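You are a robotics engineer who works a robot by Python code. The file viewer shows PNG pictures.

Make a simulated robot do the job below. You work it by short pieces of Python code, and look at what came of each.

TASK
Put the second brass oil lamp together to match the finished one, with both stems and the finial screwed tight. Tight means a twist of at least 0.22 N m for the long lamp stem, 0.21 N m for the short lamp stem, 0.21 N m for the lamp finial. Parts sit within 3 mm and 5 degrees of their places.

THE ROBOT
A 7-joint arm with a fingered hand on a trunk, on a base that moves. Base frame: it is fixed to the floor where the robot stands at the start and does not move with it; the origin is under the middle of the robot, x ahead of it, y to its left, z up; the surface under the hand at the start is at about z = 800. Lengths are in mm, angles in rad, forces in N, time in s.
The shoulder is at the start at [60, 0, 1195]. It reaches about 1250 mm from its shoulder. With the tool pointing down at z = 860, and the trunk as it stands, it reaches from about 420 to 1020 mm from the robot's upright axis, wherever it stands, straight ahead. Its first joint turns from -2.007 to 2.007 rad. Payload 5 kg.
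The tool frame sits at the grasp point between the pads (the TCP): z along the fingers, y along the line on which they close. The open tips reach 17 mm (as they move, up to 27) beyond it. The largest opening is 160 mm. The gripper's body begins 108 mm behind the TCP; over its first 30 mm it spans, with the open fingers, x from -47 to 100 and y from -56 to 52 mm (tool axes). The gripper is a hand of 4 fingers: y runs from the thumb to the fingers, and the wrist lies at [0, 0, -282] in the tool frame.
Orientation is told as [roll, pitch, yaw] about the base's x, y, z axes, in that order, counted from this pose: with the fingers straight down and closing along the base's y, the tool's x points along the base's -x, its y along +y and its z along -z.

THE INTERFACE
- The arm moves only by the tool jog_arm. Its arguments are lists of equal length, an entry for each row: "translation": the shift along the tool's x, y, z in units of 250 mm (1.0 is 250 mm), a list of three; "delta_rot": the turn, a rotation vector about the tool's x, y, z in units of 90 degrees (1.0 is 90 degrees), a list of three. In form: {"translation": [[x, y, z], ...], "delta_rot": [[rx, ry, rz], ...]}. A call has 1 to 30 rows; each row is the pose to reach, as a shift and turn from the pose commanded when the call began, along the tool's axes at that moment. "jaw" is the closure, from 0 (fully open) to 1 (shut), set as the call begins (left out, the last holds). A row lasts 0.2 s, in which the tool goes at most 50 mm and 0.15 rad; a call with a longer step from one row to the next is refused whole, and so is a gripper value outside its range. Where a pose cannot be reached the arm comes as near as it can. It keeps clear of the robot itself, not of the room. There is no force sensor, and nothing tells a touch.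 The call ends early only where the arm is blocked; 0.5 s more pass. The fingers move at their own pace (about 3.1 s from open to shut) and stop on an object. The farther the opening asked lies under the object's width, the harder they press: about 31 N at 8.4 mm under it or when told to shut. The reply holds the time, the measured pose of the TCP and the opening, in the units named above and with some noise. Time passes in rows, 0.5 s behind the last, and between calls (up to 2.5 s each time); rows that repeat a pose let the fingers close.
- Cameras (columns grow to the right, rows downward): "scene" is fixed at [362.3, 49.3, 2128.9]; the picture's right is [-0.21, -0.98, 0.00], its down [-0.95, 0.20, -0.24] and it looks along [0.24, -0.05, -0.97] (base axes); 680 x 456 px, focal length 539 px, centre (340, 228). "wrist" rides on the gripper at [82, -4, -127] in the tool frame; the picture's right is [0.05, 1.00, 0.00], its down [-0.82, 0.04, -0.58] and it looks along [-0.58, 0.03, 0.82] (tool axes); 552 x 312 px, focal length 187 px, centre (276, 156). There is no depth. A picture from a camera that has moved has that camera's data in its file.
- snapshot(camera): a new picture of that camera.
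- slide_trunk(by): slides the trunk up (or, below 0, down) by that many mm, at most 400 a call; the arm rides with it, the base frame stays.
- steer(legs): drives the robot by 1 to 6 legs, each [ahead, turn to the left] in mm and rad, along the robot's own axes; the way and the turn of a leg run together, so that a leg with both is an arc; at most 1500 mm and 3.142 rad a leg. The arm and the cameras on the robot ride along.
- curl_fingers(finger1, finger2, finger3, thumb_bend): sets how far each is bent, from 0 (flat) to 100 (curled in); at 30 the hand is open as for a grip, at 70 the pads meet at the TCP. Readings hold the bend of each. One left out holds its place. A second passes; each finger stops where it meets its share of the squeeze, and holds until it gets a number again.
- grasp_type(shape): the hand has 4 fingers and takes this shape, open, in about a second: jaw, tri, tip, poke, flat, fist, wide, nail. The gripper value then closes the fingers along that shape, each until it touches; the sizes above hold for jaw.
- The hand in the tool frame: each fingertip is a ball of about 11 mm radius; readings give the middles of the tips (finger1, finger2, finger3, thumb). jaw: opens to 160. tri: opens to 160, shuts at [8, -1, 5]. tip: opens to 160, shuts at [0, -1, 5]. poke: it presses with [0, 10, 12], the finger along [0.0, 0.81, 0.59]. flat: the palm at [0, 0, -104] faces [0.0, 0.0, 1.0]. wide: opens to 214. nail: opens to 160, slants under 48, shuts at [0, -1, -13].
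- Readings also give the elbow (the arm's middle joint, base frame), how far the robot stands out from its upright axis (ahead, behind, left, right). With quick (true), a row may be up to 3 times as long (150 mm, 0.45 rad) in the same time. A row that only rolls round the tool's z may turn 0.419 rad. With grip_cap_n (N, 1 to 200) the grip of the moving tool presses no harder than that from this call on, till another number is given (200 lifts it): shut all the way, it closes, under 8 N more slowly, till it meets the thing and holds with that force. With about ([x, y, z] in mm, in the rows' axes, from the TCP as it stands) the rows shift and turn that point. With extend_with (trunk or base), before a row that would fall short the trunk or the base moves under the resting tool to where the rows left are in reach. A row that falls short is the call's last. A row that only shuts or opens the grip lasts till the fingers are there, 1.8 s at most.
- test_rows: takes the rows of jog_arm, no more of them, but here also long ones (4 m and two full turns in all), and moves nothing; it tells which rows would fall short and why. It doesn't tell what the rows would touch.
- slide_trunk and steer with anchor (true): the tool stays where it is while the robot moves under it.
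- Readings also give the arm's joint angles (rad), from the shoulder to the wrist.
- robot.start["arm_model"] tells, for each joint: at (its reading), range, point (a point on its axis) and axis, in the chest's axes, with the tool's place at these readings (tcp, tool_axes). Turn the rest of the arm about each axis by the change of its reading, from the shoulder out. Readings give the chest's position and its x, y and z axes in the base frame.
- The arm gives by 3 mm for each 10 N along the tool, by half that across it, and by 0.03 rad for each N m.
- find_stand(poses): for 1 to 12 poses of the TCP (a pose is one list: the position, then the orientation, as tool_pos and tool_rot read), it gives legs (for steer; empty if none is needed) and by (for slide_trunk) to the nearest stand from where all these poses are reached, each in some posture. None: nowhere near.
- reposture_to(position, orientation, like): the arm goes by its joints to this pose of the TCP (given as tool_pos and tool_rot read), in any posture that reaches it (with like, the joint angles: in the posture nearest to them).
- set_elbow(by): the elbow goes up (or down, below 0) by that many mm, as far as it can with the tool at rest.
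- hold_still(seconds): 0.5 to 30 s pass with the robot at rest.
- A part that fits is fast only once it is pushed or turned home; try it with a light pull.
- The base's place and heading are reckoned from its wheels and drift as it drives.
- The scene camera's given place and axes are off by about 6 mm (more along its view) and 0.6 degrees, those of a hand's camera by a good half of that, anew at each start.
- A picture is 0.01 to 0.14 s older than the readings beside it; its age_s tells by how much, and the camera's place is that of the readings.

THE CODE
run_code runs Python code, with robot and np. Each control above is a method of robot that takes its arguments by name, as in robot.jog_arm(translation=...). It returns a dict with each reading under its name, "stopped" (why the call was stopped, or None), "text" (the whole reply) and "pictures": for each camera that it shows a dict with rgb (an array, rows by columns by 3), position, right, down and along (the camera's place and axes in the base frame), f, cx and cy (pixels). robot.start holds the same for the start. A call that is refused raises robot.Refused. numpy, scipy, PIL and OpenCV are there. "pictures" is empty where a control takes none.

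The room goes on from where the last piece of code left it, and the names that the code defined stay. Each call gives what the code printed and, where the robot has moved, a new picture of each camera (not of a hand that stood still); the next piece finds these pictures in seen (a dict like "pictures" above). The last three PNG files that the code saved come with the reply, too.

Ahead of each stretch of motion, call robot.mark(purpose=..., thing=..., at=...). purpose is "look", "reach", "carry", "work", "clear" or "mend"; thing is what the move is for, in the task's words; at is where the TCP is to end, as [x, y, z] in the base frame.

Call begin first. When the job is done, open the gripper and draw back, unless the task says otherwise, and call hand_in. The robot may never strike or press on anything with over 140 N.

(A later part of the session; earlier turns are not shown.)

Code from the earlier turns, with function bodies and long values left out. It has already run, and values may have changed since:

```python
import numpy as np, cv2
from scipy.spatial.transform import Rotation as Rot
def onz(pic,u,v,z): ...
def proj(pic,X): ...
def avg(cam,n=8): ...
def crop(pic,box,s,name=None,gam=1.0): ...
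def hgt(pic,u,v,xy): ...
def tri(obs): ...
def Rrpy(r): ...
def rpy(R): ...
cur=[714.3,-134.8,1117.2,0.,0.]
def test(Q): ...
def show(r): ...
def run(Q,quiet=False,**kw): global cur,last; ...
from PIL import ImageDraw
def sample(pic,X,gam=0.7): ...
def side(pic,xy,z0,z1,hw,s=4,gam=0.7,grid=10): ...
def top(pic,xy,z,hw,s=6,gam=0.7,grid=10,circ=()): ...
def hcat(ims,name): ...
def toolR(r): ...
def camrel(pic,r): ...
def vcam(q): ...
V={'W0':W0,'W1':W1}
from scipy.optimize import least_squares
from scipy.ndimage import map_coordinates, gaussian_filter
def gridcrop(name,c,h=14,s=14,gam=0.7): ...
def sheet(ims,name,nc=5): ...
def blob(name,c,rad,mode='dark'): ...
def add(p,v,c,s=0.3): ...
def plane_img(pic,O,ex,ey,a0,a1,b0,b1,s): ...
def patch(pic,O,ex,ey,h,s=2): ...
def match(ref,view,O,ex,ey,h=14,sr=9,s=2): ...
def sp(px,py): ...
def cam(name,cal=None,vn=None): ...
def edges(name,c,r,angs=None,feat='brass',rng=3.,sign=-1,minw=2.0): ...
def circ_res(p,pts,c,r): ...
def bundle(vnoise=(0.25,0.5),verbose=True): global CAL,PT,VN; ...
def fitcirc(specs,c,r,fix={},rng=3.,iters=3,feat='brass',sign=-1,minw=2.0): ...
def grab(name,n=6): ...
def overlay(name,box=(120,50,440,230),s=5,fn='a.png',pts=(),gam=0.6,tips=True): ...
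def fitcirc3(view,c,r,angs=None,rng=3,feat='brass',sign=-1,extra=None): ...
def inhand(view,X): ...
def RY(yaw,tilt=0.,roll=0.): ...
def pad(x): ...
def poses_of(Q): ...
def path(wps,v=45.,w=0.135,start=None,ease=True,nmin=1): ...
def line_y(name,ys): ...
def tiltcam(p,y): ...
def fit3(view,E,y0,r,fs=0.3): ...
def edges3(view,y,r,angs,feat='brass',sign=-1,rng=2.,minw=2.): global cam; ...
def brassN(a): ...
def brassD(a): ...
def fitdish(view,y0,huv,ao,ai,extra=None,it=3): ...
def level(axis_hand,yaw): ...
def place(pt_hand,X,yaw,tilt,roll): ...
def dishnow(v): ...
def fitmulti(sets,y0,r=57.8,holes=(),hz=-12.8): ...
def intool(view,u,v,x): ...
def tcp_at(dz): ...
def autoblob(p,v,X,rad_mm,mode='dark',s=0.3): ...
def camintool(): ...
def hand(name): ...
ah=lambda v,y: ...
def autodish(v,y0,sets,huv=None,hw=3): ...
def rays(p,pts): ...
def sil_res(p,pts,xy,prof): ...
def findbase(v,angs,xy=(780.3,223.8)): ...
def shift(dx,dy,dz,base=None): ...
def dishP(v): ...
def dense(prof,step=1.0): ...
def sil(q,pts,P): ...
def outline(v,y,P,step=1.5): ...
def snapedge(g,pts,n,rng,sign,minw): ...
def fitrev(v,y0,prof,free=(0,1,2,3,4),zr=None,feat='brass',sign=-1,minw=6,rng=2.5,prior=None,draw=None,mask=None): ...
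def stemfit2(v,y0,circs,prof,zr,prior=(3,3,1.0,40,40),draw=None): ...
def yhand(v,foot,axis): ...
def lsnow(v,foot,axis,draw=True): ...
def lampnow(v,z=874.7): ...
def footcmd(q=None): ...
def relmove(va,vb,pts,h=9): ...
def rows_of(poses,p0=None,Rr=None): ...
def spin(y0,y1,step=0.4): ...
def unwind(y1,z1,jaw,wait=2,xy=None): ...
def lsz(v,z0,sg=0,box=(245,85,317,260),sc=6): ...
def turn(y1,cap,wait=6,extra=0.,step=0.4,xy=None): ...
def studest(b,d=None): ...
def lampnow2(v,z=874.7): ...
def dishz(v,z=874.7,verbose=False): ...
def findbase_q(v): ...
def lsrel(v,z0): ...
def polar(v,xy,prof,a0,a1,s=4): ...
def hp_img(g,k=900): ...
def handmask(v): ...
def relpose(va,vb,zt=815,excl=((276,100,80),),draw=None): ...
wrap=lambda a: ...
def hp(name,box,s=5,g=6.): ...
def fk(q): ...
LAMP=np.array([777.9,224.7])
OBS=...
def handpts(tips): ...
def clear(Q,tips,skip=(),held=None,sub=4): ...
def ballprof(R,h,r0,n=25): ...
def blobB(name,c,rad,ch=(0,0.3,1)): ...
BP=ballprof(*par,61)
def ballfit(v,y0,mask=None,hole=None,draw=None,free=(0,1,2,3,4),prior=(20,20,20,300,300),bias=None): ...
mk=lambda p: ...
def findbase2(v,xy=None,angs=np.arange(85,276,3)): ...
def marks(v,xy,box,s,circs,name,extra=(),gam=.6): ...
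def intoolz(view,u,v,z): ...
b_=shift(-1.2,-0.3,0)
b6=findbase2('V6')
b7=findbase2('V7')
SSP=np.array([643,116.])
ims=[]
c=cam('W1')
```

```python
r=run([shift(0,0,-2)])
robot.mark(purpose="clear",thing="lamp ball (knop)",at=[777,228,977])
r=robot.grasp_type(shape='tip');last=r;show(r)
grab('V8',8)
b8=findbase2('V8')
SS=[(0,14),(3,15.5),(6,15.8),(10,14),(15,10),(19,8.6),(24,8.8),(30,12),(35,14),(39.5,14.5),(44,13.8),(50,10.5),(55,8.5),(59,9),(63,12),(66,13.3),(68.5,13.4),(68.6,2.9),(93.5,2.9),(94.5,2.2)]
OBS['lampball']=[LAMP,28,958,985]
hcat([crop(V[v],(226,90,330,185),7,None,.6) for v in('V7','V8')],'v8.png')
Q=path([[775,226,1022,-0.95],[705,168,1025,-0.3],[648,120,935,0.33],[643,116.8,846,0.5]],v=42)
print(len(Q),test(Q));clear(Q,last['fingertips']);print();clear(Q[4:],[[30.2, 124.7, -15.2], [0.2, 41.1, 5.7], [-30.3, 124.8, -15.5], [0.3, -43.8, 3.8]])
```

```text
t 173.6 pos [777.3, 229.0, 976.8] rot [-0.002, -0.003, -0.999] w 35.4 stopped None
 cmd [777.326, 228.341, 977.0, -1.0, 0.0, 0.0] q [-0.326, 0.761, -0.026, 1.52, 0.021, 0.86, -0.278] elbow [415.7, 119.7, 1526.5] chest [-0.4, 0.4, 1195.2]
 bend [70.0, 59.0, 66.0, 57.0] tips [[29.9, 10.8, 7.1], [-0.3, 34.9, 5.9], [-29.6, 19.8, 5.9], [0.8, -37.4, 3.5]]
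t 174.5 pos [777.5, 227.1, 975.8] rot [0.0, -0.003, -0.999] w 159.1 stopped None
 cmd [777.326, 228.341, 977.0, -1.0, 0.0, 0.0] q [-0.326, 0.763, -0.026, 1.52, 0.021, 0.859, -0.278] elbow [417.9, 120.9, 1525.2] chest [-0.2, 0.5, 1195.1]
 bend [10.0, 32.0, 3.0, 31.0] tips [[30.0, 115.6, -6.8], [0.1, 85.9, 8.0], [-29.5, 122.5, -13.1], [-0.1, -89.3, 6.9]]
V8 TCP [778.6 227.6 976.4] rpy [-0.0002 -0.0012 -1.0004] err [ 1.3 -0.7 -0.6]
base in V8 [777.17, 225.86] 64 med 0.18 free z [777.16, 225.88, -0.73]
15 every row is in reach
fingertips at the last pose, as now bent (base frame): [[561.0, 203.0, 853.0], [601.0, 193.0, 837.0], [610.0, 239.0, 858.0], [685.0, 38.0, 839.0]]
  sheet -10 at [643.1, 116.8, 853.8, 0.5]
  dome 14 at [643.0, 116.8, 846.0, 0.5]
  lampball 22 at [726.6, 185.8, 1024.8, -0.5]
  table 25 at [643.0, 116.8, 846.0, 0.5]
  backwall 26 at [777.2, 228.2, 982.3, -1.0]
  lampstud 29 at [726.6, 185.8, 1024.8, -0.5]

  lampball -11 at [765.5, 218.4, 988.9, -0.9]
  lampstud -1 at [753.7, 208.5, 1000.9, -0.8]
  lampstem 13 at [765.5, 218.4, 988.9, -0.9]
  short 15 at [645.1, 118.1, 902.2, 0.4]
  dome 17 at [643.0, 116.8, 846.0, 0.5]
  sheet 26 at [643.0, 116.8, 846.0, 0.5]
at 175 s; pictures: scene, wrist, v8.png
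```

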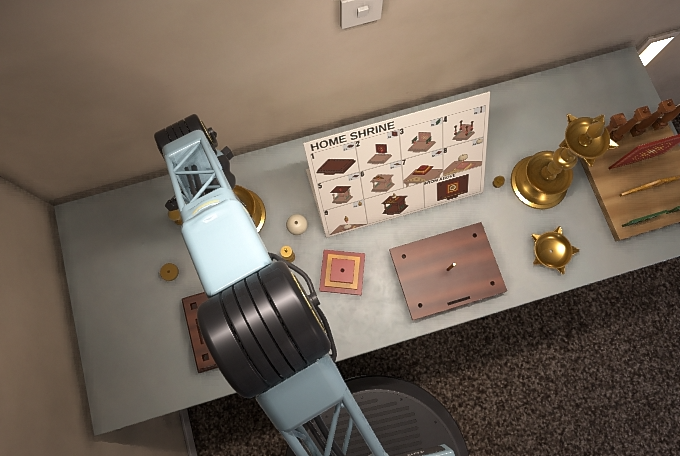

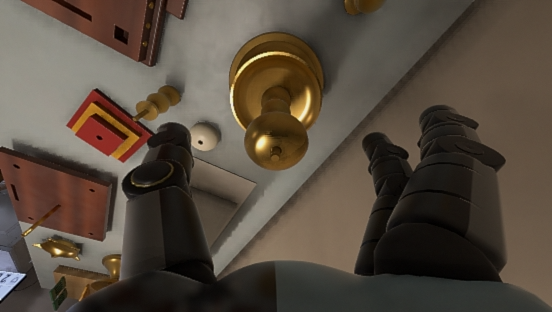

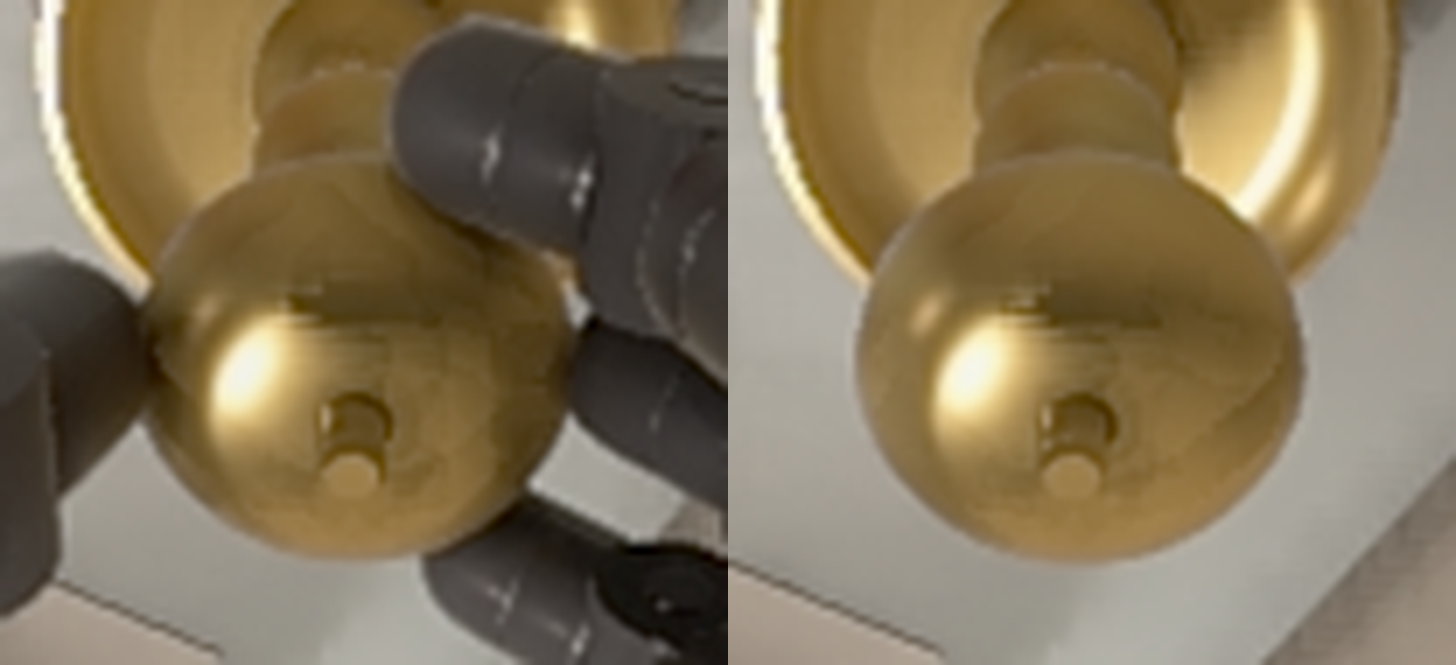

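```python
robot.mark(purpose="reach",thing="short lamp stem",at=[643,116.8,846])
r=run(Q,jaw=0.64)
grab('X1',8)
y,im=fitrev('X1',[643,116,801.5,0,0],SS,free=(0,1),draw=7,rng=4,minw=4)
y,im2=fitrev('X1',y,SS,draw=7,minw=4)
hcat([im,im2],'x1.png')
```

```text
t 178.0 pos [644.7, 116.3, 845.4] rot [-0.004, 0.005, 0.5] w 59.1 stopped None
 cmd [643.0, 116.8, 846.0, 0.5, 0.0, 0.0] q [-0.014, 0.763, 0.227, 1.979, -0.379, 0.443, -1.546] elbow [433.6, 15.7, 1526.8] chest [-0.1, 0.4, 1194.9]
 bend [3.0, 56.0, 2.0, 55.0] tips [[30.6, 121.4, -11.9], [0.1, 38.6, 5.7], [-30.4, 125.5, -14.5], [-0.6, -42.3, 4.4]]
X1 TCP [645.8 116.5 844.6] rpy [-0.0019  0.0044  0.5003] err [ 2.8 -0.3 -1.4]
X1 foot [644.99 116.77 801.5 ] tilt [0. 0.] n 130 med 0.26 mean -0.13 | hand foot [ 0.38  0.66 43.14] axis [    4.    -2. -1000.]
X1 foot [645.13 116.79 800.22] tilt [-11.  15.] n 131 med 0.23 mean -0.03 | hand foot [ 0.24  0.61 44.42] axis [  -14.     1. -1000.]
at 178 s; pictures: scene, wrist, x1.png
```

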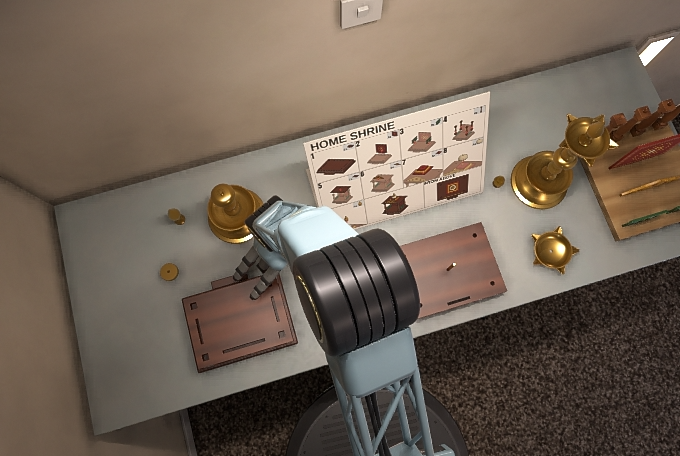

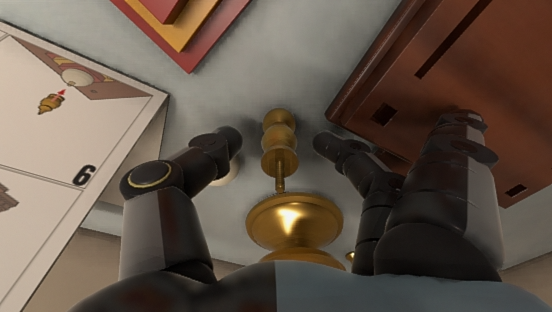

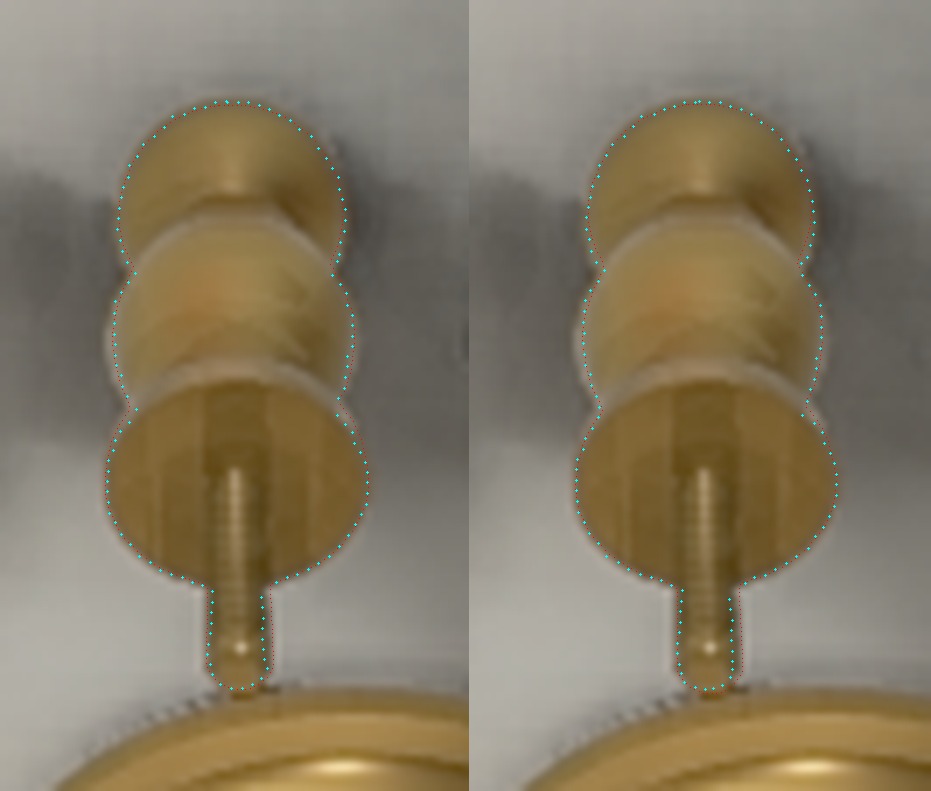

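```python
d=RY(0.5)@np.array([0.3,1.5,0]);c=shift(d[0],d[1],0)
r=run([c]*9,jaw=1.0,grip_cap_n=16)
grab('X2',6)
mk2=lambda p:(p[:,1]<126)|(p[:,1]>152)
y,im=fitrev('X2',[645,116.8,801.5,0,0],SS,draw=7,minw=4,mask=mk2)
robot.mark(purpose="carry",thing="short lamp stem",at=[778,225,1030])
r=run([shift(0,0,z) for z in (4,12,24)])
grab('X3',6)
y,im2=fitrev('X3',yhand('X3',(0.2,-0.8,44),(0,0,-1)),SS,draw=7,minw=4,mask=mk2)
hcat([im,im2],'x1.png')
```

```text
t 180.3 pos [642.0, 118.1, 843.1] rot [-0.004, 0.004, 0.498] w 26.2 stopped None
 cmd [642.018, 117.973, 846.0, 0.5, 0.0, 0.0] q [-0.019, 0.763, 0.225, 1.983, -0.379, 0.44, -1.541] elbow [434.6, 15.2, 1529.6] chest [-0.1, 0.5, 1194.9]
 bend [10.0, 65.0, 10.0, 63.0] tips [[30.5, 115.7, -6.8], [0.4, 20.7, 6.3], [-30.2, 116.5, -8.7], [0.5, -24.5, 2.5]]
X2 TCP [645.1 117.3 843.4] rpy [-0.002   0.0016  0.5004] err [ 3.1 -0.7 -2.6]
X2 foot [646.21 115.78 799.8 ] tilt [-26.   4.] n 88 med 0.16 mean -0.02 | hand foot [-0.32 -1.8  43.57] axis [  -14.    18. -1000.]
t 181.4 pos [641.6, 116.8, 869.0] rot [-0.004, 0.004, 0.498] w 25.3 stopped None
 cmd [642.018, 117.973, 870.0, 0.5, 0.0, 0.0] q [0.0, 0.719, 0.248, 1.993, -0.368, 0.475, -1.553] elbow [419.8, 10.9, 1542.9] chest [0.1, 0.4, 1194.9]
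 bend [23.0, 65.0, 23.0, 63.0] tips [[30.5, 99.9, 3.2], [0.4, 20.7, 6.3], [-29.8, 98.4, 2.9], [0.5, -24.5, 2.5]]
X3 TCP [642.8 116.1 868.8] rpy [-0.0029  0.0046  0.5012] err [ 0.7 -1.9 -1.2]
X3 foot [643.65 114.37 824.34] tilt [-40.  20.] n 79 med 0.14 mean -0.02 | hand foot [-0.16 -1.8  44.48] axis [ -32.   23. -999.]
at 181 s; pictures: scene, wrist, x1.png
```

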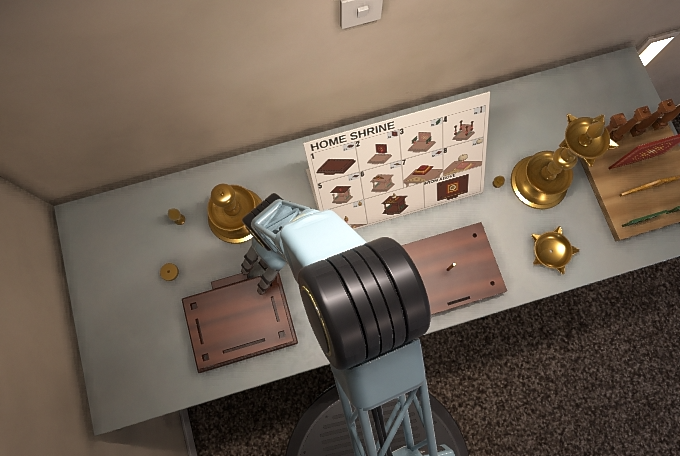

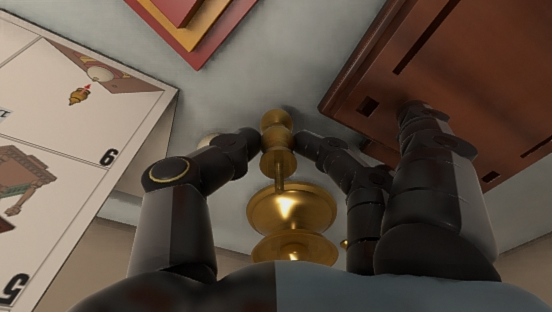

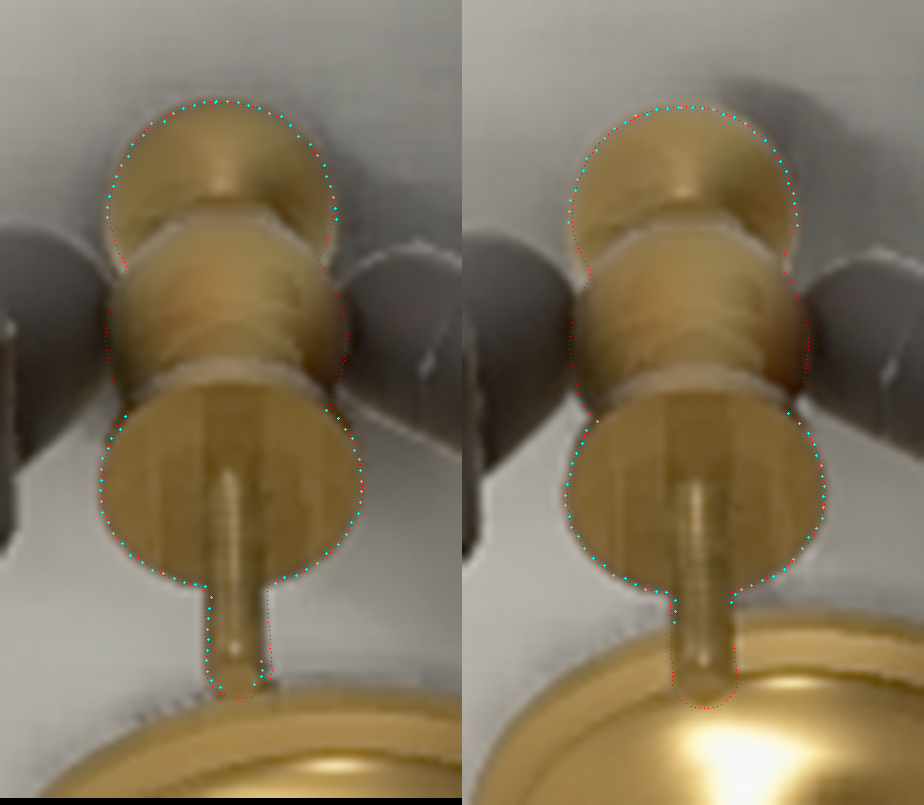

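```python
del OBS['short']
foot=np.array([-0.2,-1.8,44.2]);axis=np.array([-0.016,0.021,-1.]);axis/=np.linalg.norm(axis)
tl=level(axis,2.05);print(tl)
tgt=place(foot,[LAMP[0],LAMP[1]+0.6,998.5],2.05,*tl)
Q=path([[655,128,975,0.9,0,0],[725,184,1060,1.55,*tl],[tgt[0]-6,tgt[1]-5,1058,1.95,*tl],tgt],v=42)
print(len(Q),test(Q));clear(Q,last['fingertips'],held=[[0,-2,29,16]])
r=run(Q)
grab('X4',8)
b=findbase2('X4')
crop(V['X4'],(206,20,350,220),6,'x4.png',.6)
```

```text
[0. 0.]
13 every row is in reach
fingertips at the last pose, as now bent (base frame): [[703.0, 152.0, 1041.0], [758.0, 214.0, 1036.0], [675.0, 205.0, 1042.0], [799.0, 235.0, 1038.0]]
  lampstud 2 at [777.5, 224.1, 1042.7, 2.0]
  lampball 13 at [777.5, 224.1, 1042.7, 2.0]
  table 29 at [642.2, 118.1, 875.6, 0.5]
  lampstem 37 at [777.5, 224.1, 1042.7, 2.0]
  dome 43 at [642.2, 118.1, 875.6, 0.5]
  sheet 47 at [642.2, 118.1, 875.6, 0.5]
t 184.4 pos [778.0, 222.9, 1040.1] rot [0.021, -0.017, 2.049] w 25.4 stopped None
 cmd [777.545, 224.093, 1042.719, 2.05, 0.016, 0.021] q [0.154, 0.817, 0.723, 1.477, -0.559, 1.089, -2.936] elbow [445.7, -29.5, 1512.4] chest [0.8, 0.0, 1194.5]
 bend [23.0, 65.0, 23.0, 63.0] tips [[30.5, 99.9, 3.2], [0.4, 20.7, 6.3], [-29.8, 98.4, 2.9], [0.5, -24.5, 2.5]]
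X4 TCP [ 779.8  222.3 1041.3] rpy [ 0.0207 -0.0152  2.0505] err [ 2.3 -1.8 -1.4]
base in X4 [779.45, 224.68] 59 med 0.25 free z [779.6, 224.75, -2.31]
at 184 s; pictures: scene, wrist, x4.png
```

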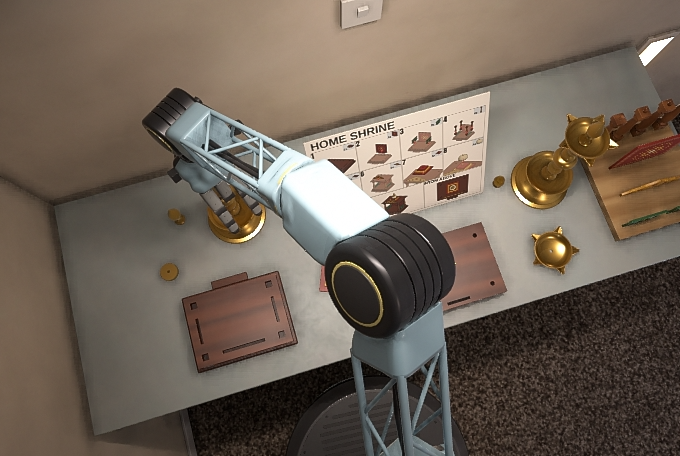

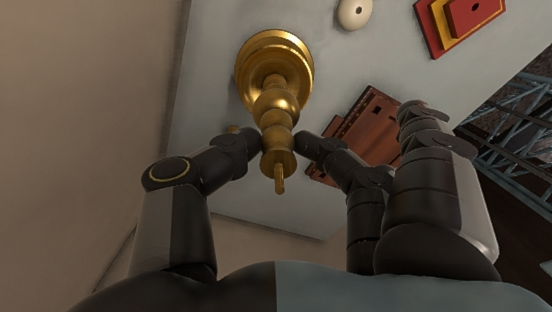

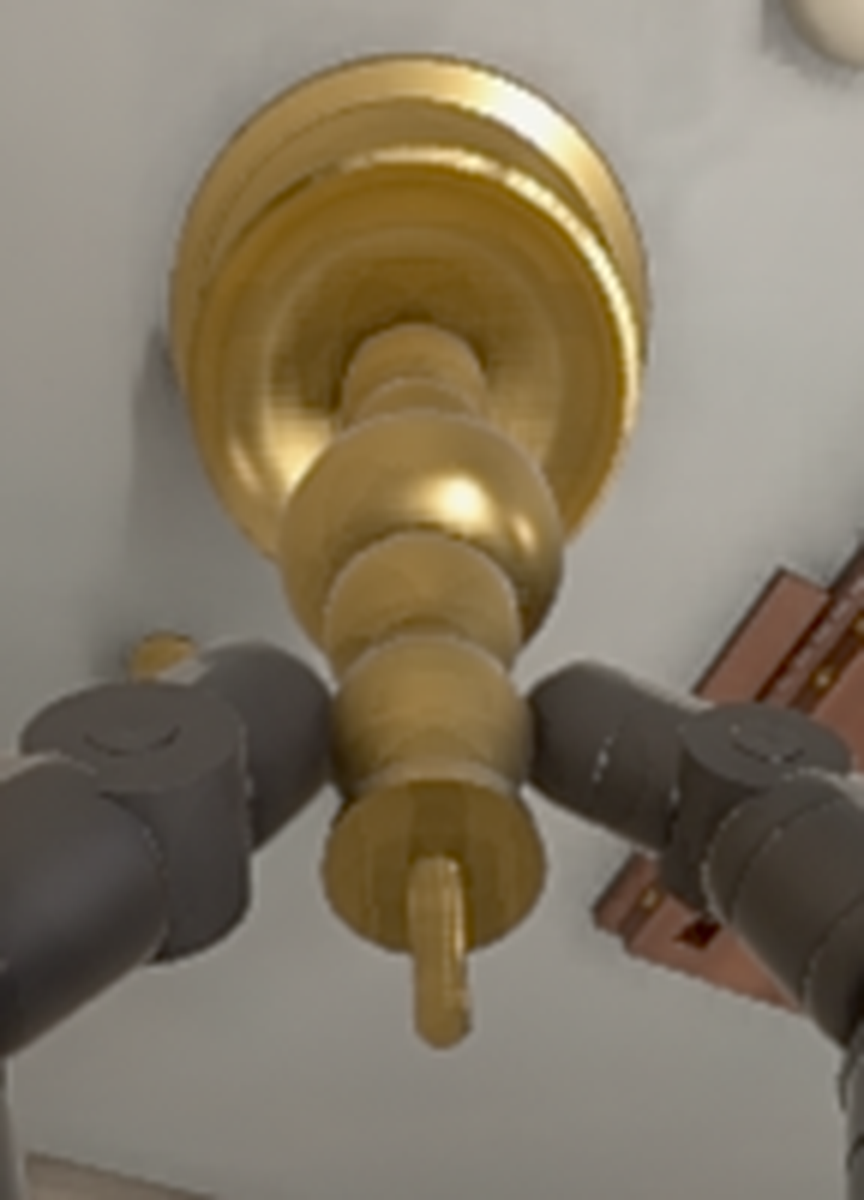

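```python
def rimfit(v,y0,prof,mask,free=(0,1),rng=2.,inset=0.7,prior=None):
    """fit to the pale Fresnel rim (ridge in blue channel) of a turned part"""
    P=dense(prof) if len(prof)<40 else np.array(prof);y=np.array(y0,float);free=list(free);a=V[v]['rgb'].astype(float)
    g=gaussian_filter(a[...,2]/(a[...,0]+8),.4).astype(np.float32)
    for it in range(3):
        pts,n=outline(v,y,P[::2],1.0);k=mask(pts,n);pts,n=pts[k],n[k]
        s=np.arange(-rng-inset,rng-inset+.01,.1);X=pts[:,None]+s[None,:,None]*n[:,None]
        pr=gaussian_filter(cv2.remap(g,X[...,0].astype(np.float32),X[...,1].astype(np.float32),cv2.INTER_CUBIC),(0,3));i=pr.argmax(1);ok=(i>2)&(i<len(s)-3)
        E=X[np.arange(len(pts)),i][ok]
        def f(x):
            z=y.copy();z[free]=x;return sil(tiltcam(cam(v),z)[0],E,P)[0]+inset
        r_=least_squares(f,y[free],loss='cauchy',f_scale=.3);y[free]=r_.x
    print(v,'rim fit',y[:3].round(2).tolist(),len(E),'med %.2f'%np.median(np.abs(r_.fun)));return y,E
def drawfit(v,box,s,items,name=None):
    o=np.array(box[:2]);im=crop(V[v],box,s,None,.6);dr=ImageDraw.Draw(im)
    for y,P,E in items:
        for p_ in outline(v,y,dense(P) if len(P)<40 else P[::2],0.7)[0]:dr.point(tuple((p_+.5-o)*s),fill=(255,0,0))
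        for p_ in (E if E is not None else []):x_,y_=(p_+.5-o)*s;dr.ellipse([x_-1,y_-1,x_+1,y_+1],fill=(0,255,255))
    if name:im.save(name)
    return im
yb8=ballfit('V8',[*b8,960.5,0,0],mask=lambda p:p[:,1]>132,hole=(276,150),free=(0,1,2))
y8,E8=rimfit('V8',yb8,BP,lambda p,n:(n[:,1]<-.3))
print('base',b8,'tip',onz(cam('V8'),226+(1072-728)/7-.5,90+477/7-.5,yb8[2]+23.1+9.2),'hole',onz(cam('V8'),226+(1078-728)/7-.5,90+424/7-.5,yb8[2]+23.1))
yb,Eb=rimfit('X4',[*b,959,0,0],BP,lambda p,n:(n[:,1]<-.3))
ybs=fitrev('X4',yb,BP[::2],free=(0,1),mask=lambda p:(p[:,1]>113)&(p[:,1]<127),minw=4)
ys=fitrev('X4',yhand('X4',foot,axis),SS,minw=4,mask=lambda p:p[:,1]>152,prior=(.3,.3,.5,30,30))
yf,Ef=rimfit('X4',ys,SS,lambda p,n:(n[:,1]<-.2)&(p[:,1]<124));print(inhand('X4',yf[:3]))
hcat([drawfit('X4',(240,80,316,200),9,[(yb,BP,Eb),(yf,SS,Ef)]),drawfit('V8',(236,80,316,200),9,[(y8,BP,E8)])],'x4f.png')
print('ball in hand',inhand('X4',np.r_[yb[:2],yb[2]+32.3]),'base-based',inhand('X4',np.r_[b,991.5]))
```

```text
V8 foot [778.23 224.68 958.08] tilt [0. 0.] n 106 med 0.19 hole [275.53 150.38] | hand foot [-2.26 -1.87 18.32] mid [-2.27 -1.87  6.78] axis [   -1.    -0. -1000.]
V8 rim fit [778.03, 225.2, 958.08] 63 med 0.20
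base [777.2 225.9] tip [777.8 223.7 990.4] hole [777.8 224.9 981.2]
X4 rim fit [779.94, 224.78, 959.0] 54 med 0.33
X4 foot [781.51 222.19 959.  ] tilt [0. 0.] n 18 med 0.27 mean -0.10 | hand foot [ 2.13 -3.17 82.21] axis [  -15.    21. -1000.]
X4 foot [779.49 225.72 995.26] tilt [ 4. -8.] n 64 med 0.19 mean -0.09 | hand foot [-2.47 -2.26 46.02] axis [ -16.   30. -999.]
X4 rim fit [780.64, 224.13, 995.26] 40 med 0.17
[-0.5 -2.5 46. ]
ball in hand [-1.4 -2.3 50. ] base-based [-1.5 -1.8 49.8]
at 184 s; pictures: x4f.png
```

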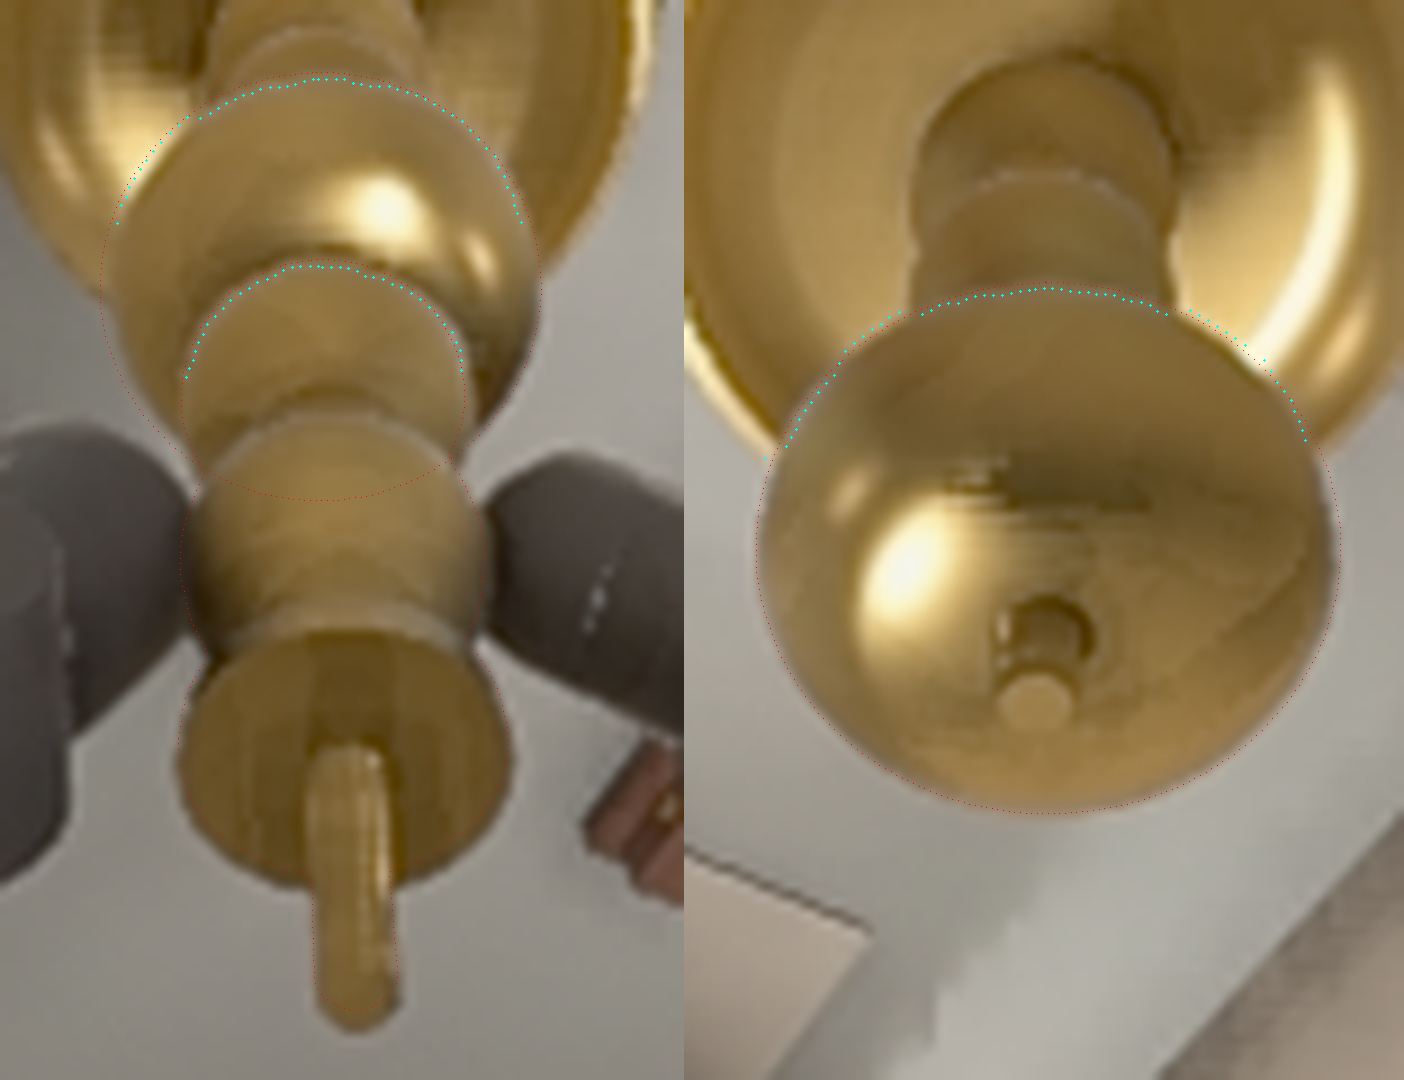

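View /workdir/runs/start0/x4f.png

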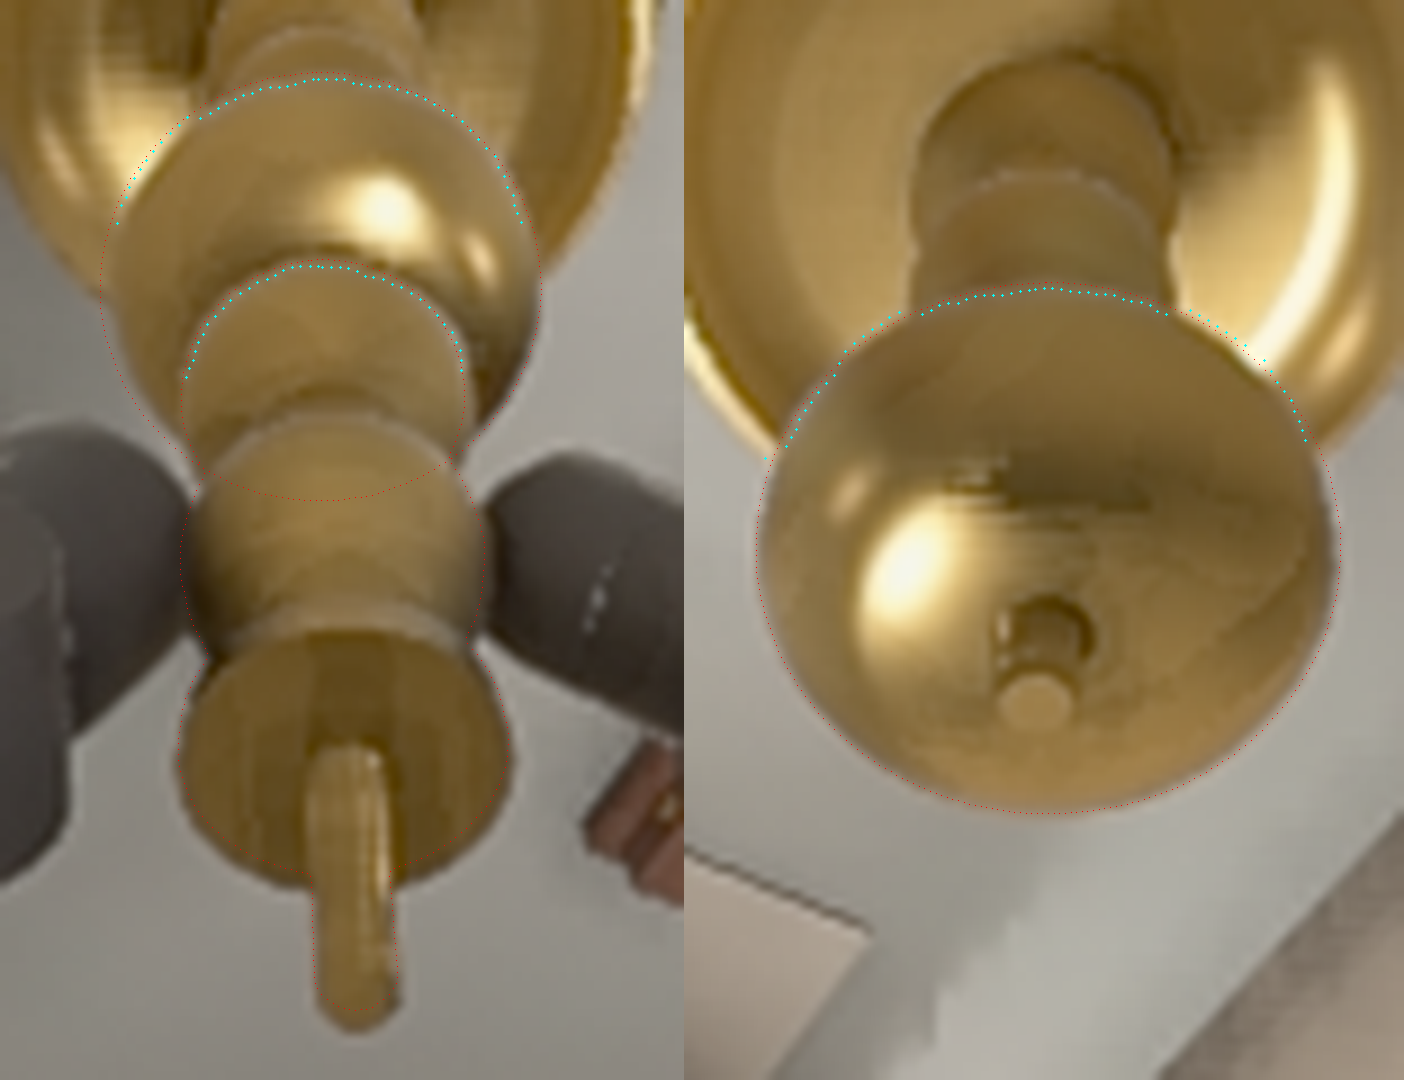

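```python
b_=shift(-1.0,0.35,0)
r=run([shift(0,0,z,b_) for z in(0,-2.5,-5.5)])
grab('X5',8)
b=findbase2('X5')
yb,Eb=rimfit('X5',[*b,960.3,0,0],BP,lambda p,n:(n[:,1]<-.3))
ys=fitrev('X5',yhand('X5',foot,axis),SS,minw=4,mask=lambda p:p[:,1]>152,prior=(.3,.3,.5,30,30))
yf,Ef=rimfit('X5',yhand('X5',foot,axis),SS,lambda p,n:(n[:,1]<-.2)&(p[:,1]<124));print(inhand('X5',yf[:3]))
print('ball in hand',inhand('X5',np.r_[yb[:2],yb[2]+34]),'base-based',inhand('X5',np.r_[b,994.5]))
hcat([crop(V[v],(240,80,316,200),9,None,.6) for v in('X4','X5')],'x5.png')
```

```text
t 185.3 pos [775.1, 225.9, 1036.4] rot [0.021, -0.018, 2.047] w 25.4 stopped None
 cmd [776.545, 224.443, 1037.219, 2.05, 0.016, 0.021] q [0.152, 0.819, 0.721, 1.484, -0.56, 1.079, -2.929] elbow [447.0, -27.0, 1513.9] chest [0.7, -0.1, 1194.5]
 bend [23.0, 65.0, 23.0, 63.0] tips [[30.5, 99.9, 3.2], [0.4, 20.7, 6.3], [-29.8, 98.4, 2.9], [0.5, -24.5, 2.5]]
X5 TCP [ 777.9  224.1 1036.6] rpy [ 0.0193 -0.0159  2.0481] err [ 1.3 -0.4 -0.6]
base in X5 [778.96, 224.75] 59 med 0.30 free z [778.97, 224.67, -3.29]
X5 rim fit [780.48, 224.66, 960.3] 56 med 0.19
X5 foot [778.04 227.43 990.74] tilt [  5. -13.] n 64 med 0.13 mean -0.07 | hand foot [-2.19 -2.56 45.88] axis [ -18.   33. -999.]
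X5 rim fit [778.92, 225.21, 992.41] 39 med 0.21
[ 0.2 -2.3 44.2]
ball in hand [ 1.3 -3.4 42.3] base-based [ 0.5 -2.1 42.1]
at 185 s; pictures: scene, wrist, x5.png
```

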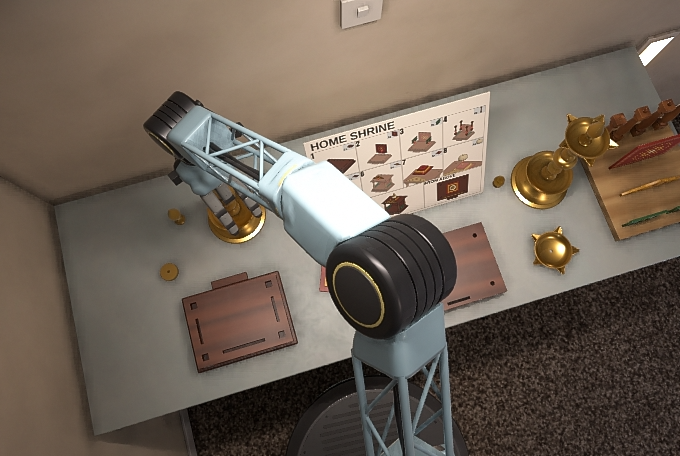

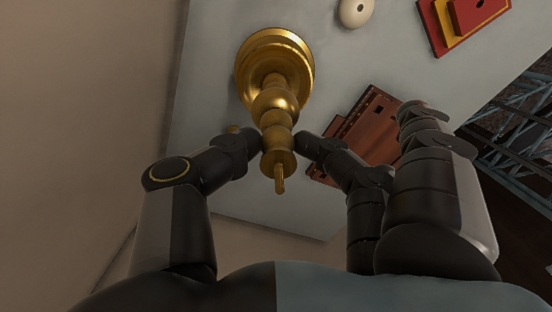

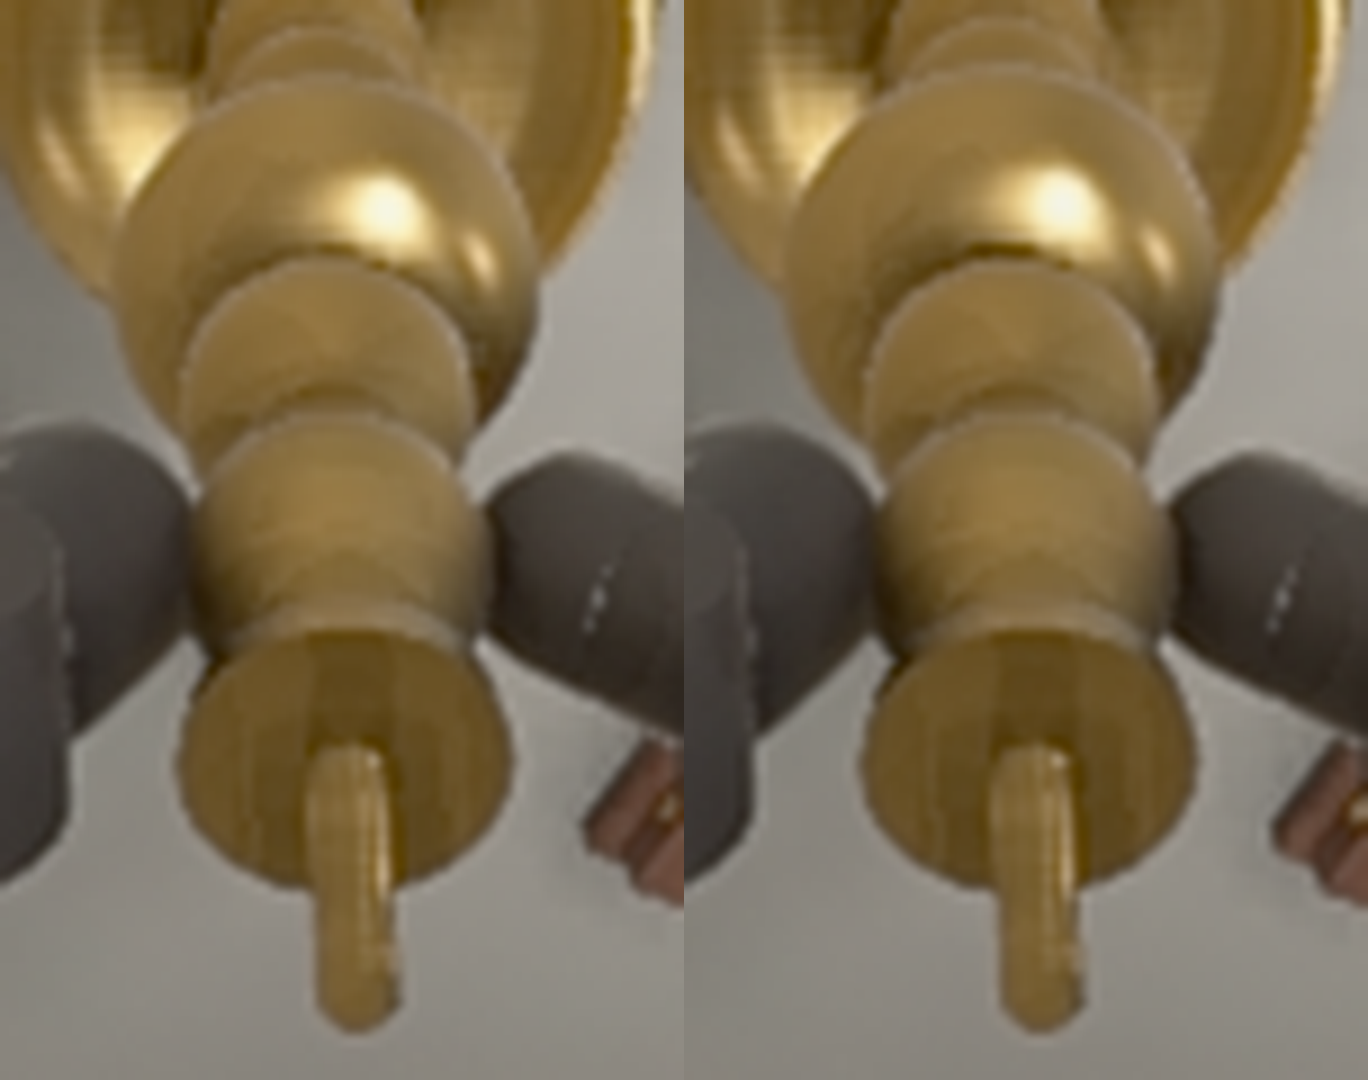

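```python
x=relpose('X4','X5',zt=812,draw='rp.png')
print(hand('X4')[1].T@x[:3])
tp,R=hand('X4');Rr=Rot.from_rotvec(x[3:]*1e-3).as_matrix()
print('foot moved (hand axes)',R.T@(x[:3]+Rr@R@foot-R@foot))
```

```text
X4 -> X5 hand moved mm [-3.45  3.42 -5.77] mrad [-1.35 -4.29  2.39] sd [0.5  0.74 0.89 2.76 1.29 0.78] n 16 med 0.11
[-4.5  1.4  5.9]
foot moved (hand axes) [-4.4  1.2  5.9]
at 185 s; pictures: rp.png
```

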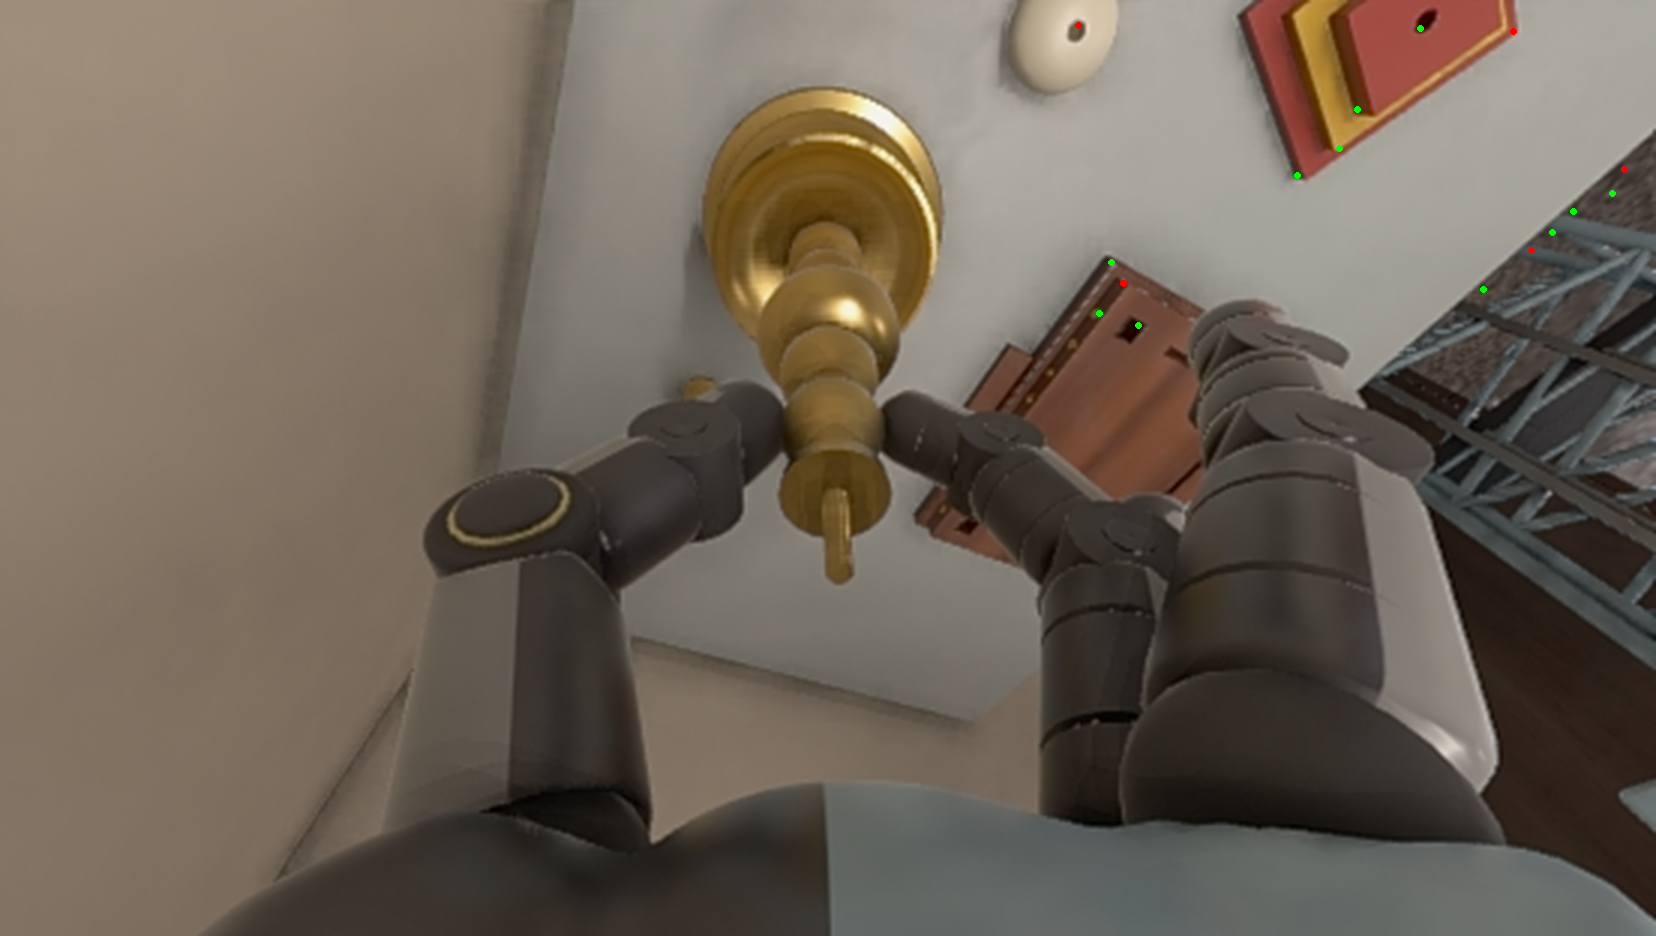

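View /workdir/runs/start0/rp.png

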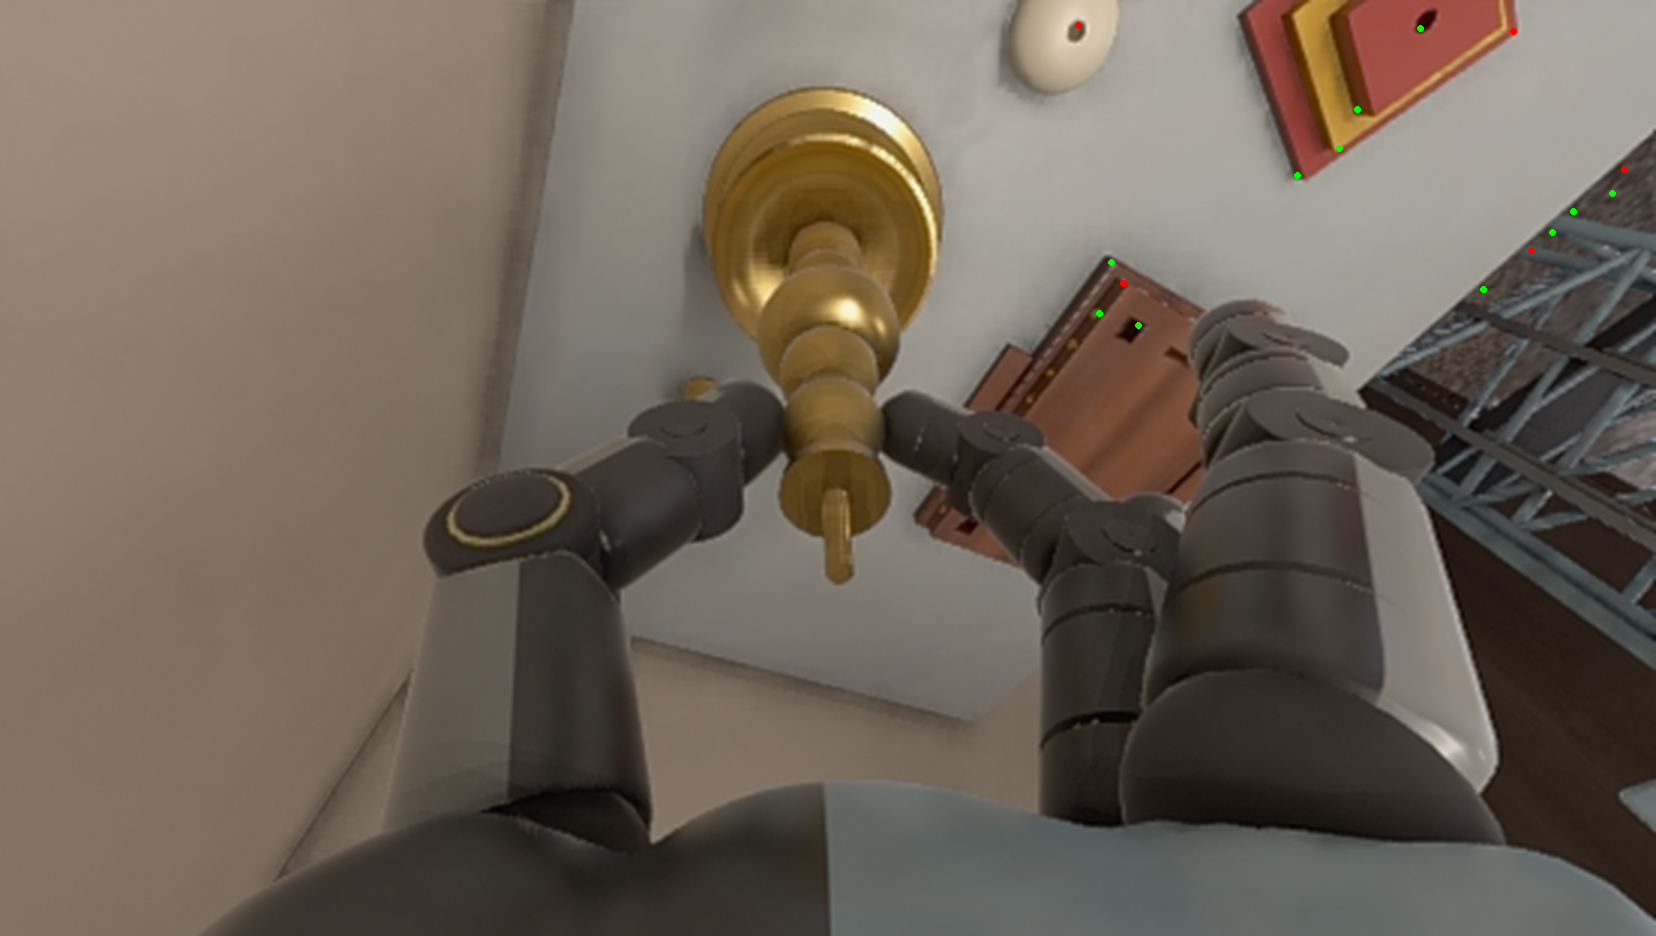

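```python
b_=shift(0.55,-1.0,0)
r=run([shift(0,0,z,b_) for z in(0,-1.5,-3.5)])
def ssview(v):
    grab(v,8);b=findbase2(v)
    yb,Eb=rimfit(v,[*b,960.3,0,0],BP,lambda p,n:(n[:,1]<-.3))
    ys=fitrev(v,yhand(v,foot,axis),SS,minw=4,mask=lambda p:p[:,1]>152,prior=(.3,.3,.5,30,30))
    yf,Ef=rimfit(v,yhand(v,foot,axis),SS,lambda p,n:(n[:,1]<-.2)&(p[:,1]<124))
    print('foot',inhand(v,yf[:3]),'ball in hand',inhand(v,np.r_[yb[:2],yb[2]+34]),'base-based',inhand(v,np.r_[b,994.5]))
ssview('X6')
hcat([crop(V[v],(240,80,316,200),9,None,.6) for v in('X5','X6')],'x5.png')
```

```text
t 186.4 pos [776.2, 222.6, 1032.4] rot [0.021, -0.018, 2.047] w 25.4 stopped None
 cmd [777.095, 223.443, 1033.719, 2.05, 0.016, 0.021] q [0.152, 0.824, 0.719, 1.485, -0.564, 1.072, -2.929] elbow [444.8, -31.5, 1513.9] chest [0.6, -0.2, 1194.5]
 bend [23.0, 65.0, 23.0, 63.0] tips [[30.5, 99.9, 3.2], [0.4, 20.7, 6.3], [-29.8, 98.4, 2.9], [0.5, -24.5, 2.5]]
X6 TCP [ 776.9  222.5 1031.4] rpy [ 0.0207 -0.018   2.0475] err [-0.2 -0.9 -2.3]
base in X6 [776.56, 224.77] 59 med 0.26 free z [776.64, 224.74, -3.7]
X6 rim fit [778.53, 224.33, 960.3] 57 med 0.20
X6 foot [776.64 226.84 985.5 ] tilt [20. -6.] n 63 med 0.14 mean -0.07 | hand foot [-3.09 -2.72 45.92] axis [  -3.   35. -999.]
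X6 rim fit [777.58, 223.58, 987.19] 31 med 0.23
foot [ 0.2 -2.  44.2] ball in hand [-0.2 -3.1 37.1] base-based [-1.5 -1.5 36.9]
at 186 s; pictures: scene, wrist, x5.png
```

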